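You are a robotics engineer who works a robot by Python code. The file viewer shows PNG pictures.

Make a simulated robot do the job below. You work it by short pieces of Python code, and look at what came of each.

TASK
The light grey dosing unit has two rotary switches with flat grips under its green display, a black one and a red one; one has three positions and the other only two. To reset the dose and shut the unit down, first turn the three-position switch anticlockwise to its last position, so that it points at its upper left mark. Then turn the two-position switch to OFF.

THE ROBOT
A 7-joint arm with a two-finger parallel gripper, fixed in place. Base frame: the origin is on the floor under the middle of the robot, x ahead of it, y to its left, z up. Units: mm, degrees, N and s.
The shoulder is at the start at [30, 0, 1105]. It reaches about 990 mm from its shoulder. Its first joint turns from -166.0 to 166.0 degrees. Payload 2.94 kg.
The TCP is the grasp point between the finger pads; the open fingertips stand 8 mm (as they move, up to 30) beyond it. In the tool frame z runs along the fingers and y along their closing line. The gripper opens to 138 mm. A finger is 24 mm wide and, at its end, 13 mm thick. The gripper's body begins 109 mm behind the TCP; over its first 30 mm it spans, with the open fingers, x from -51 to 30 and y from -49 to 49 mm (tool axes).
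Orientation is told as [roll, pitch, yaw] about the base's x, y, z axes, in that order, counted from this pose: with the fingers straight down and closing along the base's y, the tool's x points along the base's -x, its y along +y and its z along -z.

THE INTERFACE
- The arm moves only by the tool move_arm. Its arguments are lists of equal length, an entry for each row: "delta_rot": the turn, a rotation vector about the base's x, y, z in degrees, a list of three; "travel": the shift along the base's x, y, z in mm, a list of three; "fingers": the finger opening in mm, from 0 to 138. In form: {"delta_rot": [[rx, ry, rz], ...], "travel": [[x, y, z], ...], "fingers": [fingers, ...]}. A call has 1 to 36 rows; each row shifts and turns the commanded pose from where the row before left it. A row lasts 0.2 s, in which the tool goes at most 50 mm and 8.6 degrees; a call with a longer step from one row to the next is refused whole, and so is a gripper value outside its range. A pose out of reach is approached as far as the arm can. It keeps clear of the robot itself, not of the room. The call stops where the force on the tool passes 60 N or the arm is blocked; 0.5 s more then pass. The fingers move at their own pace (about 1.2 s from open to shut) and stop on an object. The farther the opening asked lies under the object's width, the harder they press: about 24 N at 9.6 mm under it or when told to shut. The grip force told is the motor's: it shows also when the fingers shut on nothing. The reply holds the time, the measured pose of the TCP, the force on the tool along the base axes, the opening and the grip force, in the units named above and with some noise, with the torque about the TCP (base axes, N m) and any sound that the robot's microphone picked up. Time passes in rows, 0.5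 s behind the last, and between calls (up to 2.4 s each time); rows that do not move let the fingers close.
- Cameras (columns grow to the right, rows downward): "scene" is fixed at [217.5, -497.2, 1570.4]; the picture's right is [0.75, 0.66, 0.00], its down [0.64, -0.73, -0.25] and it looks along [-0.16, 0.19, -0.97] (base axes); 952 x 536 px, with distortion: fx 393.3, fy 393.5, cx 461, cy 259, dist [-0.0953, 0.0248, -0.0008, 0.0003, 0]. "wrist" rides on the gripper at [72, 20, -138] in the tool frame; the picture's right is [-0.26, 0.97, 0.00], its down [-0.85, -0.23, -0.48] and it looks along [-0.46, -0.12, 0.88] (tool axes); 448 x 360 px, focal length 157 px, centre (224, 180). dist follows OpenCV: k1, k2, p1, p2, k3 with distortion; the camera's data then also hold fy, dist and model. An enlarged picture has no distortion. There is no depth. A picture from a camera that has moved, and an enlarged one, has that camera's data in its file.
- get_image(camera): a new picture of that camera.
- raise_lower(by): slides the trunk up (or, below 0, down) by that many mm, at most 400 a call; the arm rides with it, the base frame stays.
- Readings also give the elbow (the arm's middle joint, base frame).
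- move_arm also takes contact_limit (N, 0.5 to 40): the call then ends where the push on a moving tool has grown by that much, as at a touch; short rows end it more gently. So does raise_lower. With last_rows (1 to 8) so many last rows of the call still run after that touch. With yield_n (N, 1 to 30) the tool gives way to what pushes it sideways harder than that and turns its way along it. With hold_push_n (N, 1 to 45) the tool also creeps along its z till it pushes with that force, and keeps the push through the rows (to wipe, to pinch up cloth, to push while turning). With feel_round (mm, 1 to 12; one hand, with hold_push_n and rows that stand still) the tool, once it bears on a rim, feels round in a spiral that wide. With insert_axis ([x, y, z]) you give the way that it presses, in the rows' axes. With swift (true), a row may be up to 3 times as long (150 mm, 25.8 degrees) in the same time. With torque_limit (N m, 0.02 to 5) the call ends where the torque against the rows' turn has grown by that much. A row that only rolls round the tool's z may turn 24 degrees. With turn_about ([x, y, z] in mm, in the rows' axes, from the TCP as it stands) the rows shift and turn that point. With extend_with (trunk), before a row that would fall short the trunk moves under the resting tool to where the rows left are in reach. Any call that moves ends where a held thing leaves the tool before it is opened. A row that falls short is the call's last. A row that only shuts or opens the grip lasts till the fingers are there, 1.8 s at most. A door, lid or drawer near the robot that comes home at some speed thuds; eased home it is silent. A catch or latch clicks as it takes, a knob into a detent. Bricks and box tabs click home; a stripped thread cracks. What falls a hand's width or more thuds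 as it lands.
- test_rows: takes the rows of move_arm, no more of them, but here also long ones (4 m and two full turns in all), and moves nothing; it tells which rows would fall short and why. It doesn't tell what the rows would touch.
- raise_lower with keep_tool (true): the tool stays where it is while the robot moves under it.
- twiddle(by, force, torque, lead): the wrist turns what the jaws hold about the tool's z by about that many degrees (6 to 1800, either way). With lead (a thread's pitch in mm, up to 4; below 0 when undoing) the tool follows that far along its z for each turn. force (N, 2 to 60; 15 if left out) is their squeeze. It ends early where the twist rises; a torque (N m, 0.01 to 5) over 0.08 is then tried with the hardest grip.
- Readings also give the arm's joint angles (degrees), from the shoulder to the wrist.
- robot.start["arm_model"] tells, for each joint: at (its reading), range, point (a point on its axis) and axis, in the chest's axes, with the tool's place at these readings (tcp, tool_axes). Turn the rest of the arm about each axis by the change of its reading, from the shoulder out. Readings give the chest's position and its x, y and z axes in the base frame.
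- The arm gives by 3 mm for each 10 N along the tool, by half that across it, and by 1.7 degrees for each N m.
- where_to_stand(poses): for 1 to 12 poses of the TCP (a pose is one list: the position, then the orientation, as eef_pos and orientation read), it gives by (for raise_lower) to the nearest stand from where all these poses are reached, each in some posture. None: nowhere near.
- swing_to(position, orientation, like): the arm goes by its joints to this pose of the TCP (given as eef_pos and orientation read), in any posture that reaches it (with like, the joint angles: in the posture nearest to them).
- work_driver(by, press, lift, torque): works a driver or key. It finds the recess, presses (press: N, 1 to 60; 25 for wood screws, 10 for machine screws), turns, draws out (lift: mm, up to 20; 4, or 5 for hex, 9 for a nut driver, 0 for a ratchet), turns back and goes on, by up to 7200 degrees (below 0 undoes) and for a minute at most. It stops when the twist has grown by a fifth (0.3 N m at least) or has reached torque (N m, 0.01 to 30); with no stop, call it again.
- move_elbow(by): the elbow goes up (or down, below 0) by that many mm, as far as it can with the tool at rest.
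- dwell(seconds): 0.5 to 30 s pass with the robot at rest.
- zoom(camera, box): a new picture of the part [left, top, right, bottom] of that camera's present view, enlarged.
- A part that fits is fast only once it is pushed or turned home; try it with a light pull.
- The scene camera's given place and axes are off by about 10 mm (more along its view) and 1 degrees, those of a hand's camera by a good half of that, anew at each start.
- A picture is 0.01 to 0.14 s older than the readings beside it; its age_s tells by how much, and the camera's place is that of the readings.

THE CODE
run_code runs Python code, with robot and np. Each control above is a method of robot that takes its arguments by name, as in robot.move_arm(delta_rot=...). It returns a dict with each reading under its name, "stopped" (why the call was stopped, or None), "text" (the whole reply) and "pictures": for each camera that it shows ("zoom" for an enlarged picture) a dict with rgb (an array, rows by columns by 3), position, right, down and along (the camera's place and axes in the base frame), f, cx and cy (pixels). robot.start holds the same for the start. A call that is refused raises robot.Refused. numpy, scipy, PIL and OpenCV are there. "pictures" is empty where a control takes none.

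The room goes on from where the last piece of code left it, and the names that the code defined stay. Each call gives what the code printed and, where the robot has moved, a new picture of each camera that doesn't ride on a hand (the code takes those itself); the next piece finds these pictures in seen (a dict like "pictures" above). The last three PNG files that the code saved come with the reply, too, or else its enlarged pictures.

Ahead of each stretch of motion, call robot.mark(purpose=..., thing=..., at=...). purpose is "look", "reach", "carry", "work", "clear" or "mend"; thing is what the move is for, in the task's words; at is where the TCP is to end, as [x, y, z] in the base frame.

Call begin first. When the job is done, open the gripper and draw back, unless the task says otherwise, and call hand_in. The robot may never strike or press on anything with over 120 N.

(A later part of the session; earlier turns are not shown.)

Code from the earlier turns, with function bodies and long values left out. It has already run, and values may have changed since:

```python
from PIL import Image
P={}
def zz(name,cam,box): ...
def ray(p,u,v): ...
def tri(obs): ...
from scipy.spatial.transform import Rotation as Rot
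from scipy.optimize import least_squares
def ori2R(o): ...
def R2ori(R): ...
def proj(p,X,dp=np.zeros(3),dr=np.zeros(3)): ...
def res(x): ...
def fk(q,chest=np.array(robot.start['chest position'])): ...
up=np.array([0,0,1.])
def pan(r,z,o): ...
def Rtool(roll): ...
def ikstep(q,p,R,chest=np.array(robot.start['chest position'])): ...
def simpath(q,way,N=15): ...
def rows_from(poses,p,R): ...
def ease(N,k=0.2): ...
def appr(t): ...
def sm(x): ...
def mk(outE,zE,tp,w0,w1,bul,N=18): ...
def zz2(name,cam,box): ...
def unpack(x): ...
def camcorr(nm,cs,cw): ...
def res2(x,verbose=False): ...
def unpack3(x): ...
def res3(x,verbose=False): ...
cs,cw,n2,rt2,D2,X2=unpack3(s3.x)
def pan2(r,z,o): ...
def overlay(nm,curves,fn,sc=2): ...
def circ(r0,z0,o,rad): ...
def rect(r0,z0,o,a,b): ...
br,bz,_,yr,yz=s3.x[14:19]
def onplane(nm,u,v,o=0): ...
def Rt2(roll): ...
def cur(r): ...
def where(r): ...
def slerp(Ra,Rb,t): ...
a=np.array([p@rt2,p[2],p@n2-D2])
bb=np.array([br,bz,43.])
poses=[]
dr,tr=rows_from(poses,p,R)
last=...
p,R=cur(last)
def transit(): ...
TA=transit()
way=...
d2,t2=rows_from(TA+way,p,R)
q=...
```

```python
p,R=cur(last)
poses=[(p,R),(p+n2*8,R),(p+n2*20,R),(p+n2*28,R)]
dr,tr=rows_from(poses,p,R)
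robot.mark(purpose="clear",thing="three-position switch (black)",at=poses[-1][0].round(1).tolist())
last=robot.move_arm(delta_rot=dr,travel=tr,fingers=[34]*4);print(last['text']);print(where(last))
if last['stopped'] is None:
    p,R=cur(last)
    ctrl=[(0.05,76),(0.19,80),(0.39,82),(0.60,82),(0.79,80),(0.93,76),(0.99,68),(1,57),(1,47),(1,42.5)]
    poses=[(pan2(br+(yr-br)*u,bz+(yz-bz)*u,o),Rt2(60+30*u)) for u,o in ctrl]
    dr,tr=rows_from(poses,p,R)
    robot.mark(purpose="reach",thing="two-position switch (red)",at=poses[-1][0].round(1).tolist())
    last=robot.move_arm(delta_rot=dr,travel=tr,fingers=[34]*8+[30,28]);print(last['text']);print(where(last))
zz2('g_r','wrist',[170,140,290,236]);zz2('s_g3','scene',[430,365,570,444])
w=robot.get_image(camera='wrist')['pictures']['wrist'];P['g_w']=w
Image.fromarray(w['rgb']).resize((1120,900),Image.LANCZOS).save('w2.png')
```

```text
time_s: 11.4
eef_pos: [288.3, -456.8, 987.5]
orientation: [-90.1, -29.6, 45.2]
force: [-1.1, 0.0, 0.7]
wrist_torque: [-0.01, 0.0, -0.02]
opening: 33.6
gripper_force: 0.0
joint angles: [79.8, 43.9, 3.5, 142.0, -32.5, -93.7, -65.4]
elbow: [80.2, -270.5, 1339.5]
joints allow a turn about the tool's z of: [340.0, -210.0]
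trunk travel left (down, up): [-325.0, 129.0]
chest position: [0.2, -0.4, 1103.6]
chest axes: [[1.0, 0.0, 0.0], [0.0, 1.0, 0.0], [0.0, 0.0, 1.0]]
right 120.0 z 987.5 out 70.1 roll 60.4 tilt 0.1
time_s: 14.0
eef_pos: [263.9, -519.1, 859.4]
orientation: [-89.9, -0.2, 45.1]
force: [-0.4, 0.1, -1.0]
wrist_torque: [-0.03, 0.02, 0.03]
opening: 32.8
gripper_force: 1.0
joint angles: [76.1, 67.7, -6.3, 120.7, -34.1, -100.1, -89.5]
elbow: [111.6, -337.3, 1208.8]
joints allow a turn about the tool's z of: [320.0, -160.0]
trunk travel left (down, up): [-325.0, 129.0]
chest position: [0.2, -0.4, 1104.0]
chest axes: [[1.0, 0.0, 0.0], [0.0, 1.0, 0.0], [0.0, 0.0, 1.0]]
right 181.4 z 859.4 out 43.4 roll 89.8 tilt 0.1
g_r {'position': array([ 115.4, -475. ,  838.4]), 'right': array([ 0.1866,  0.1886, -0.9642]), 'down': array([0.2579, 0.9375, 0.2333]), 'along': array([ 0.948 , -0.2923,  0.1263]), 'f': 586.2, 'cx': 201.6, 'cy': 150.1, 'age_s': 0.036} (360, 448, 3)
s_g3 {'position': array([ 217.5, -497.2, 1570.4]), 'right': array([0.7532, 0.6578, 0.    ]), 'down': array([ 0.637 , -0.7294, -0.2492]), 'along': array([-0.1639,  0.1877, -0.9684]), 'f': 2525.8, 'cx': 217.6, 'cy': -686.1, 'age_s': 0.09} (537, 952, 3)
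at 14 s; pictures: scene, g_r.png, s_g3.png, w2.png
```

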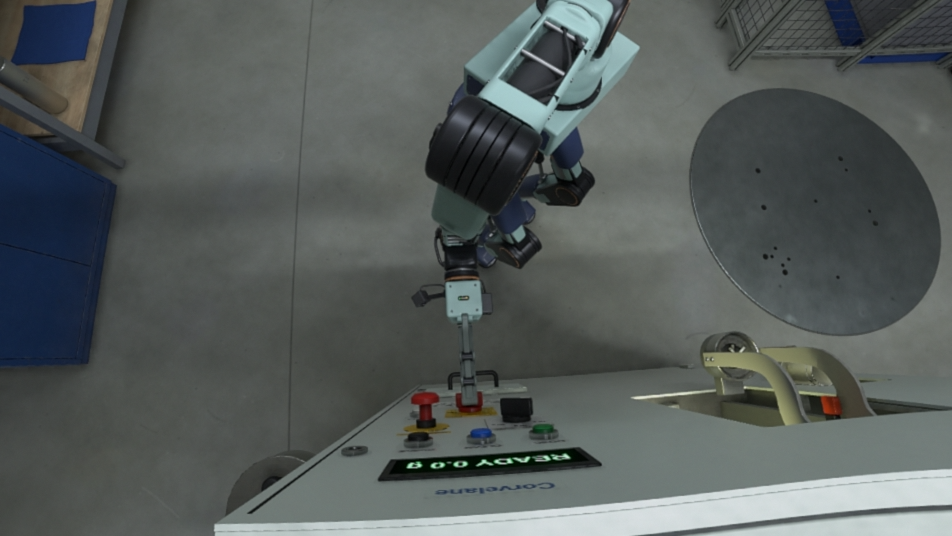

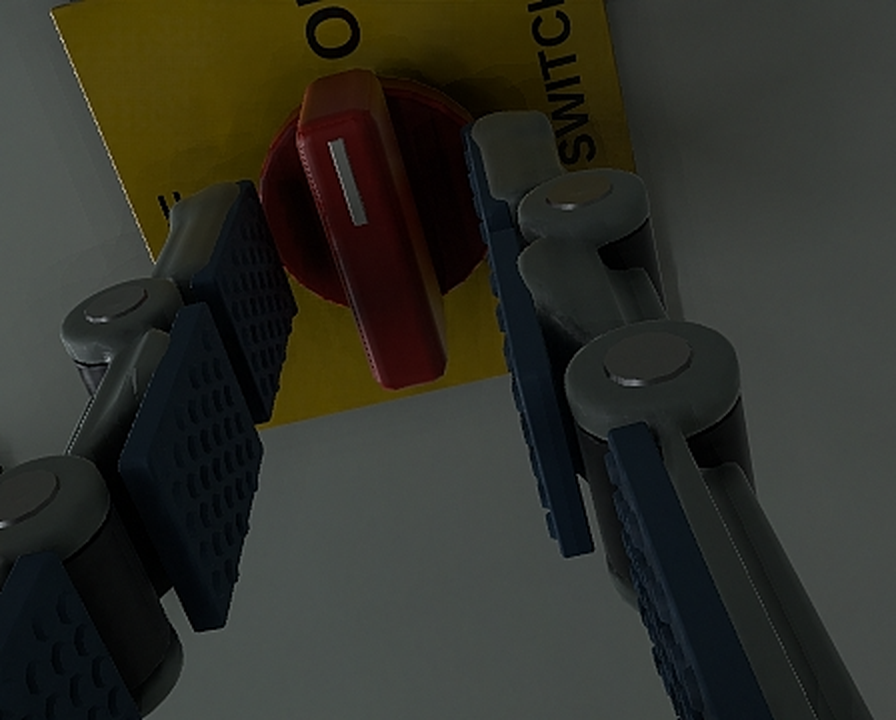

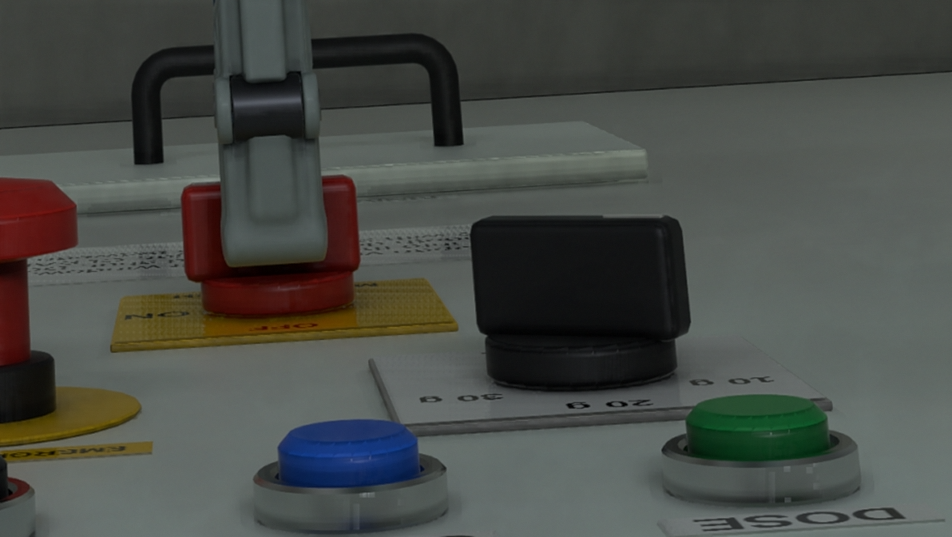

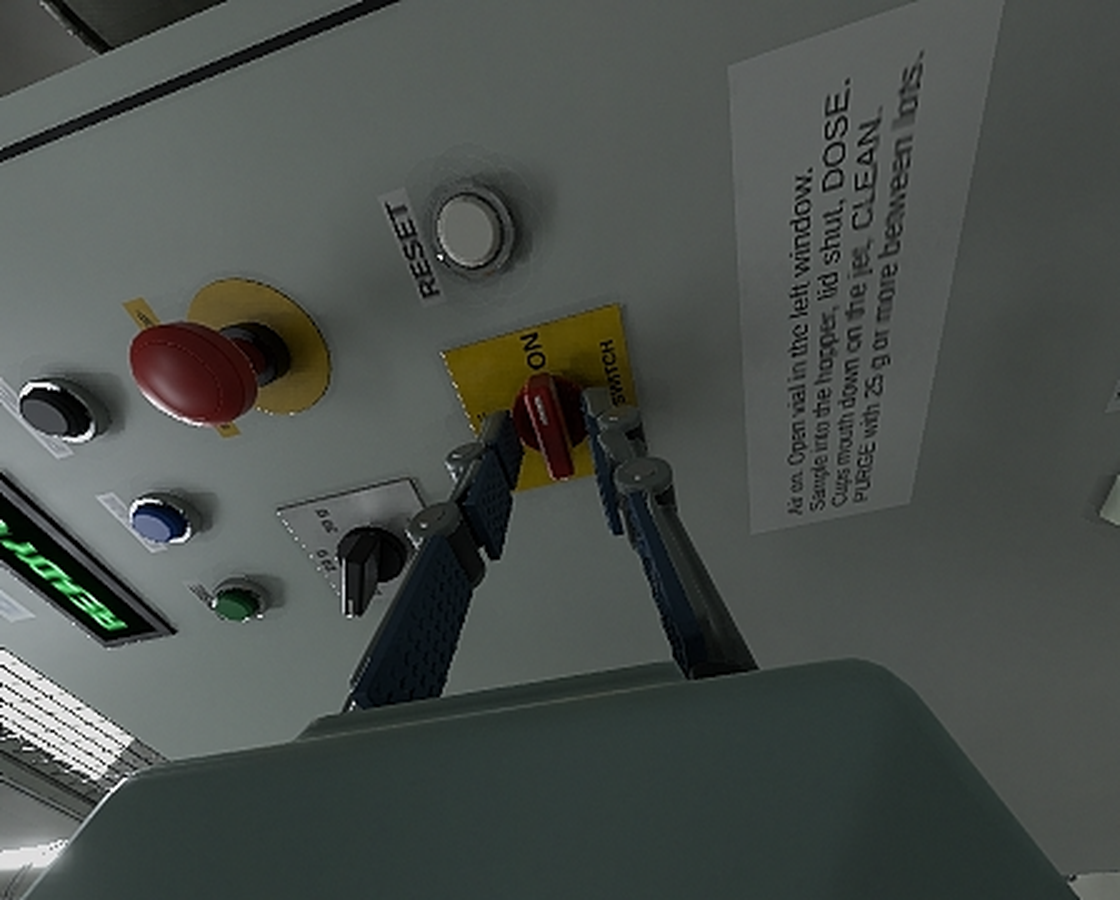

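```python
e=np.diff(np.r_[0,ease(14,0.15)])*90.5
rowsR=dict(delta_rot=[(n2*x).tolist() for x in e],travel=[[0,0,0]]*len(e),fingers=[0]*len(e))
t=robot.test_rows(**rowsR)['text'];print(t,e.max())
if 'every row is in reach' in t:
    robot.mark(purpose="work",thing="two-position switch (red): turn to OFF",at=last['eef_pos'])
    last=robot.move_arm(delta_rot=[[0,0,0]],travel=[[0,0,0]],fingers=[0]);print(last['text']);print(where(last))
    if 8<last['opening']<15 and np.linalg.norm(last['force'])<15:
        last=robot.move_arm(**rowsR,torque_limit=1.2);print(last['text']);print(where(last))
zz2('g_r2','wrist',[150,100,310,228]);zz2('s_g4','scene',[380,370,610,500])
```

```text
every row is in reach 7.6020000000000065
time_s: 14.8
eef_pos: [263.9, -519.1, 859.1]
orientation: [-89.8, -0.2, 45.1]
force: [-0.4, -0.6, 0.1]
mean force: [0.23, -0.1, -0.12]
wrist_torque: [0.01, 0.05, 0.06]
opening: 12.1
gripper_force: 24.0
joint angles: [76.0, 67.7, -6.4, 120.7, -34.1, -100.1, -89.6]
elbow: [111.6, -337.3, 1208.8]
joints allow a turn about the tool's z of: [320.0, -160.0]
trunk travel left (down, up): [-325.0, 129.0]
chest position: [0.2, -0.5, 1104.0]
chest axes: [[1.0, 0.0, -0.0001], [0.0, 1.0, 0.0001], [0.0001, -0.0001, 1.0]]
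right 181.4 z 859.1 out 43.4 roll 89.8 tilt 0.2
time_s: 17.9
eef_pos: [264.2, -518.9, 859.6]
orientation: [63.1, 89.7, -161.8]
force: [1.7, 2.1, -0.3]
wrist_torque: [0.27, 0.04, 0.06]
opening: 12.1
gripper_force: 23.9
joint angles: [52.8, 74.1, -28.0, 121.0, -15.5, -109.9, -157.7]
elbow: [231.3, -292.2, 1173.4]
joints allow a turn about the tool's z of: [360.0, -70.0]
trunk travel left (down, up): [-325.0, 129.0]
chest position: [-0.4, 1.5, 1102.2]
chest axes: [[1.0, 0.0, -0.0002], [0.0, 1.0, -0.0001], [0.0002, 0.0001, 1.0]]
heard: click
right 181.0 z 859.6 out 43.4 roll -179.7 tilt 0.1
g_r2 {'position': array([ 153.2, -436.7,  931.8]), 'right': array([-0.6794, -0.6861, -0.2602]), 'down': array([-0.1787,  0.4986, -0.8482]), 'along': array([ 0.7117, -0.5298, -0.4614]), 'f': 439.7, 'cx': 207.2, 'cy': 224.8, 'age_s': 0.019} (360, 448, 3)
s_g4 {'position': array([ 217.5, -497.2, 1570.4]), 'right': array([0.7532, 0.6578, 0.    ]), 'down': array([ 0.637 , -0.7294, -0.2492]), 'along': array([-0.1639,  0.1877, -0.9684]), 'f': 1496.7, 'cx': 339.1, 'cy': -426.3, 'age_s': 0.073} (537, 952, 3)
at 18 s; pictures: scene, g_r2.png, s_g4.png
```

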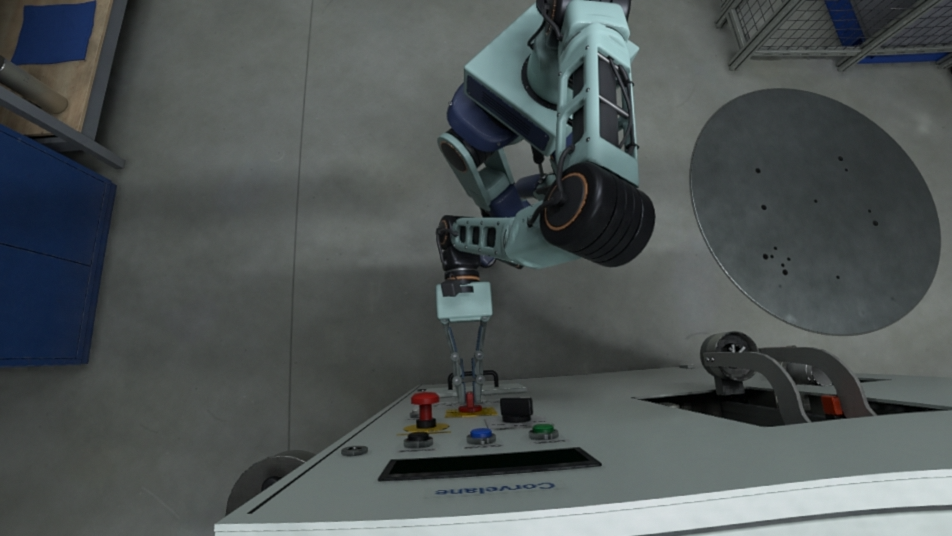

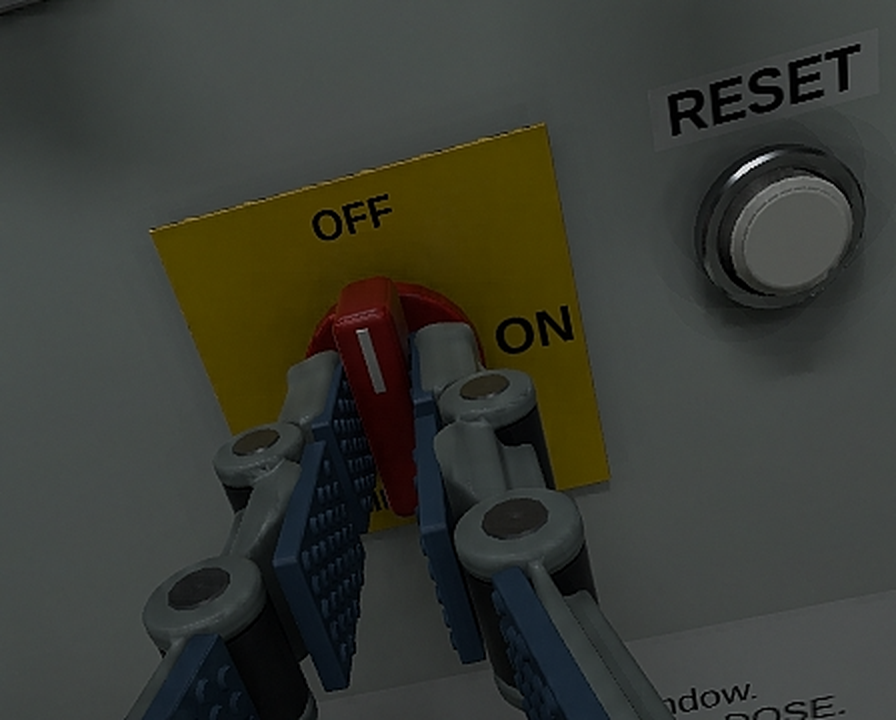

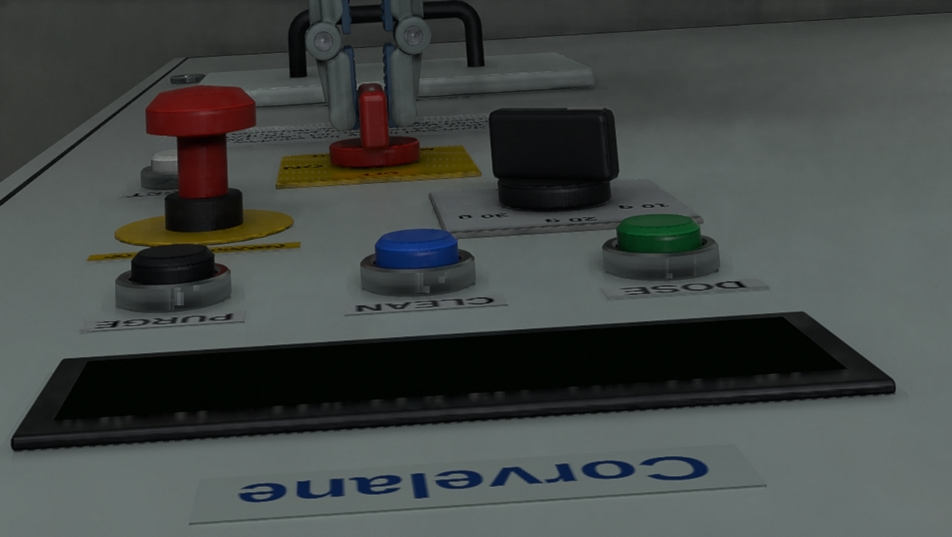

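```python
p,R=cur(last)
sgn=1 if (Rot.from_rotvec(rt2*0.1).as_matrix()@R[:,2])[2]<R[2,2] else -1
plan=[(0,0,36),(7,0,36),(20,0,40),(38,2,50),(58,7,60),(76,12,70),(88,16,70),(92,17,70)]
poses=[(p+n2*o,Rot.from_rotvec(sgn*rt2*np.radians(a)).as_matrix()@R) for o,a,f in plan]
dr,tr=rows_from(poses,p,R);fg=[f for _,_,f in plan]
q=last['joint angles']
for pp,RR in poses:
    q,e=ikstep(q,pp,RR);print(q.round(),round(e,1))
t=robot.test_rows(delta_rot=dr,travel=tr,fingers=fg)['text'];print(t)
if 'every row is in reach' in t:
    robot.mark(purpose="clear",thing="two-position switch (red)",at=poses[-1][0].round(1).tolist())
    last=robot.move_arm(delta_rot=dr,travel=tr,fingers=fg);print(last['text']);print(where(last))
    zz2('f_s','scene',[380,370,610,500])
    w=robot.get_image(camera='wrist')['pictures']['wrist'];P['f_w']=w
    Image.fromarray(w['rgb']).resize((1120,900),Image.LANCZOS).save('w3.png')
    zz2('f_z','wrist',[100,10,300,170])
```

```text
[  53.   75.  -28.  121.  -15. -110. -158.] 0.0
[  53.   75.  -28.  121.  -15. -111. -158.] 0.1
[  54.   76.  -28.  123.  -16. -113. -158.] 0.0
[  53.   75.  -30.  126.  -17. -115. -158.] 0.0
[  52.   73.  -33.  131.  -21. -113. -158.] 0.0
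[  51.   71.  -37.  135.  -24. -111. -157.] 0.0
[  49.   70.  -39.  137.  -27. -108. -156.] 0.0
[  49.   69.  -40.  138.  -28. -108. -156.] 0.1
every row is in reach
time_s: 20.1
eef_pos: [199.3, -452.7, 861.0]
orientation: [1.4, 73.0, 136.3]
force: [0.3, 0.0, 0.3]
wrist_torque: [-0.02, -0.01, -0.03]
opening: 70.5
gripper_force: 0.1
joint angles: [48.8, 69.8, -39.6, 138.0, -27.0, -107.8, -156.0]
elbow: [240.5, -275.1, 1208.1]
joints allow a turn about the tool's z of: [360.0, -40.0]
trunk travel left (down, up): [-325.0, 129.0]
chest position: [0.9, 0.1, 1109.2]
chest axes: [[1.0, 0.0, 0.0], [0.0, 1.0, -0.0001], [0.0, 0.0001, 1.0]]
right 179.9 z 861.0 out 136.1 roll -177.6 tilt 17.0
f_s {'position': array([ 217.5, -497.2, 1570.4]), 'right': array([0.7532, 0.6578, 0.    ]), 'down': array([ 0.637 , -0.7294, -0.2492]), 'along': array([-0.1639,  0.1877, -0.9684]), 'f': 1496.7, 'cx': 339.1, 'cy': -426.3, 'age_s': 0.074} (537, 952, 3)
f_z {'position': array([ 107.9, -389.4,  967.9]), 'right': array([-0.7374, -0.6295, -0.2448]), 'down': array([-0.337 ,  0.6569, -0.6745]), 'along': array([ 0.5855, -0.4149, -0.6965]), 'f': 351.7, 'cx': 277.8, 'cy': 381.6, 'age_s': 0.019} (360, 448, 3)
at 20 s; pictures: scene, f_s.png, w3.png, f_z.png
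```

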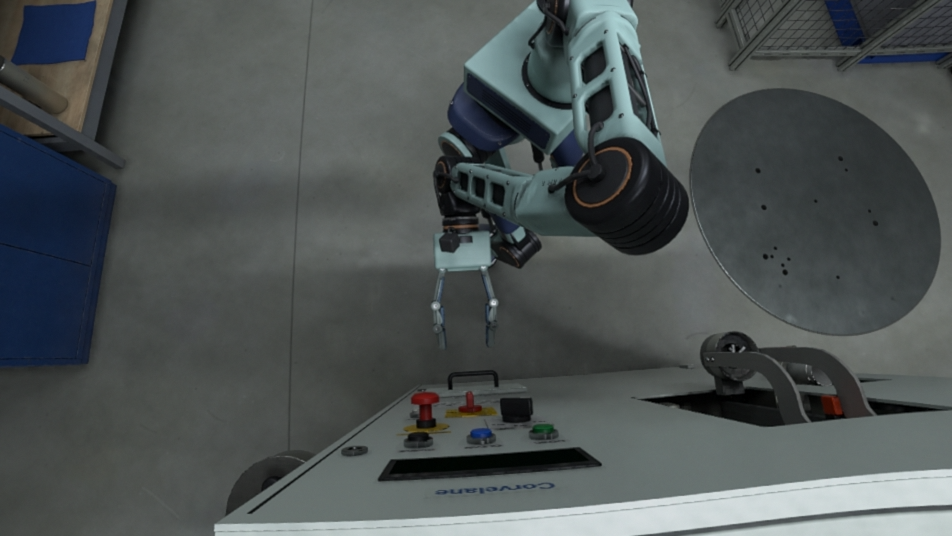

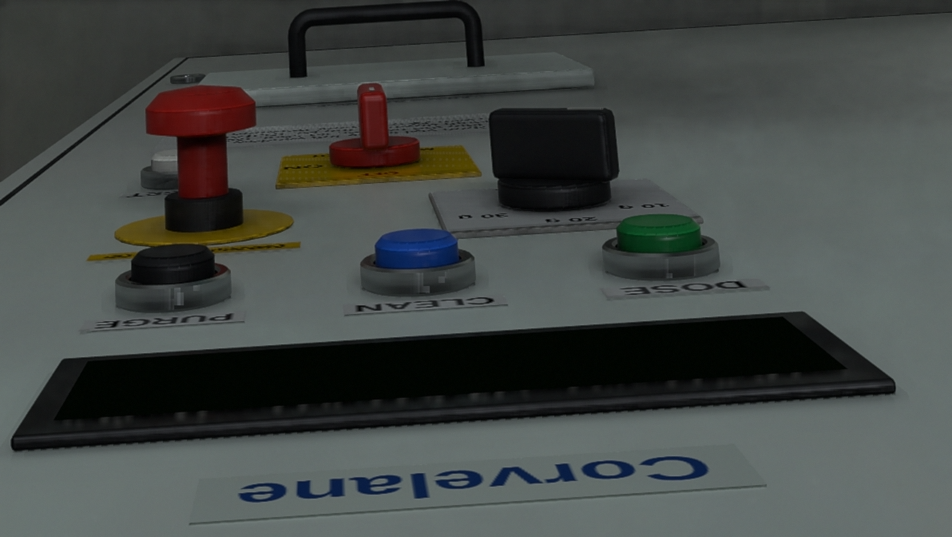

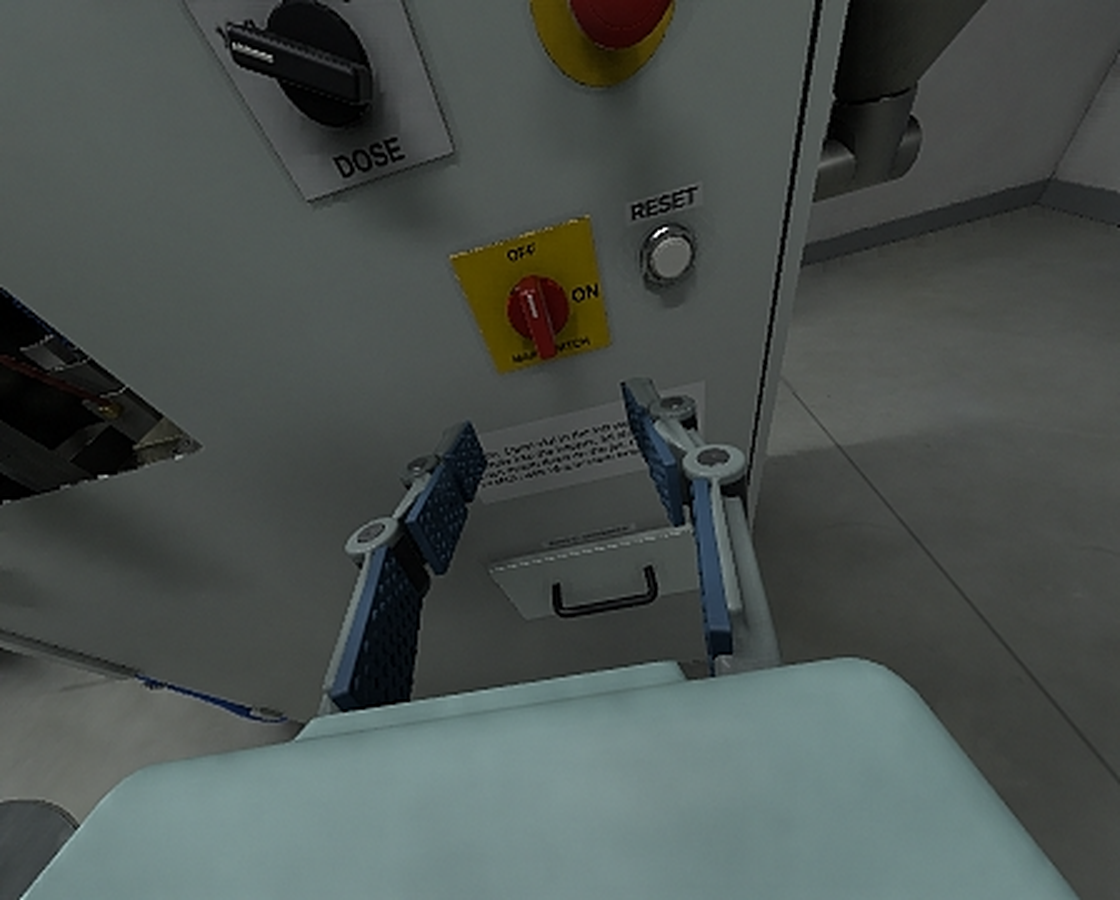

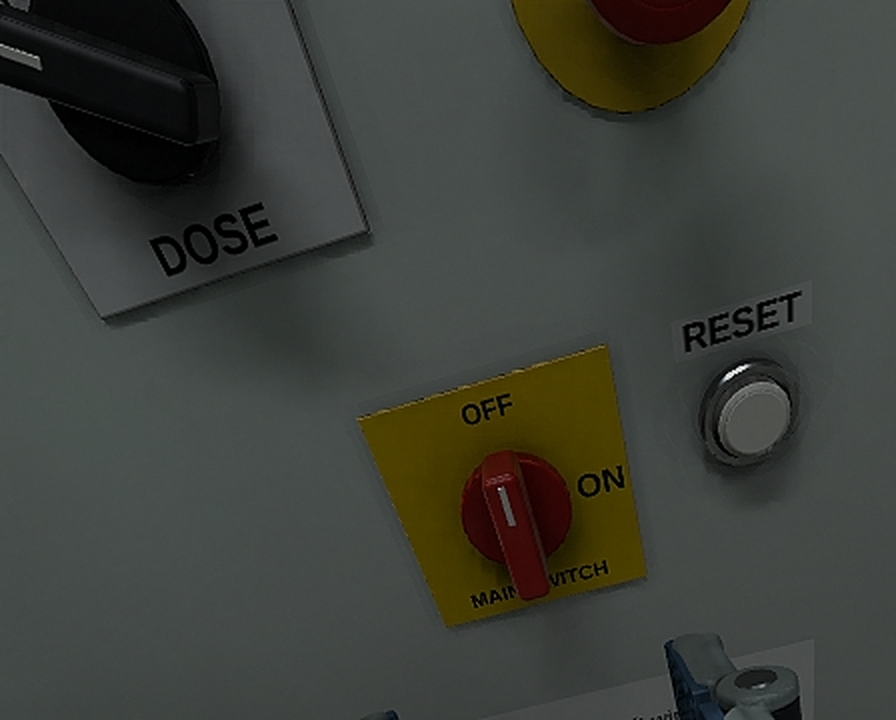

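Request:
hand_in()

```text
Handed in.
```

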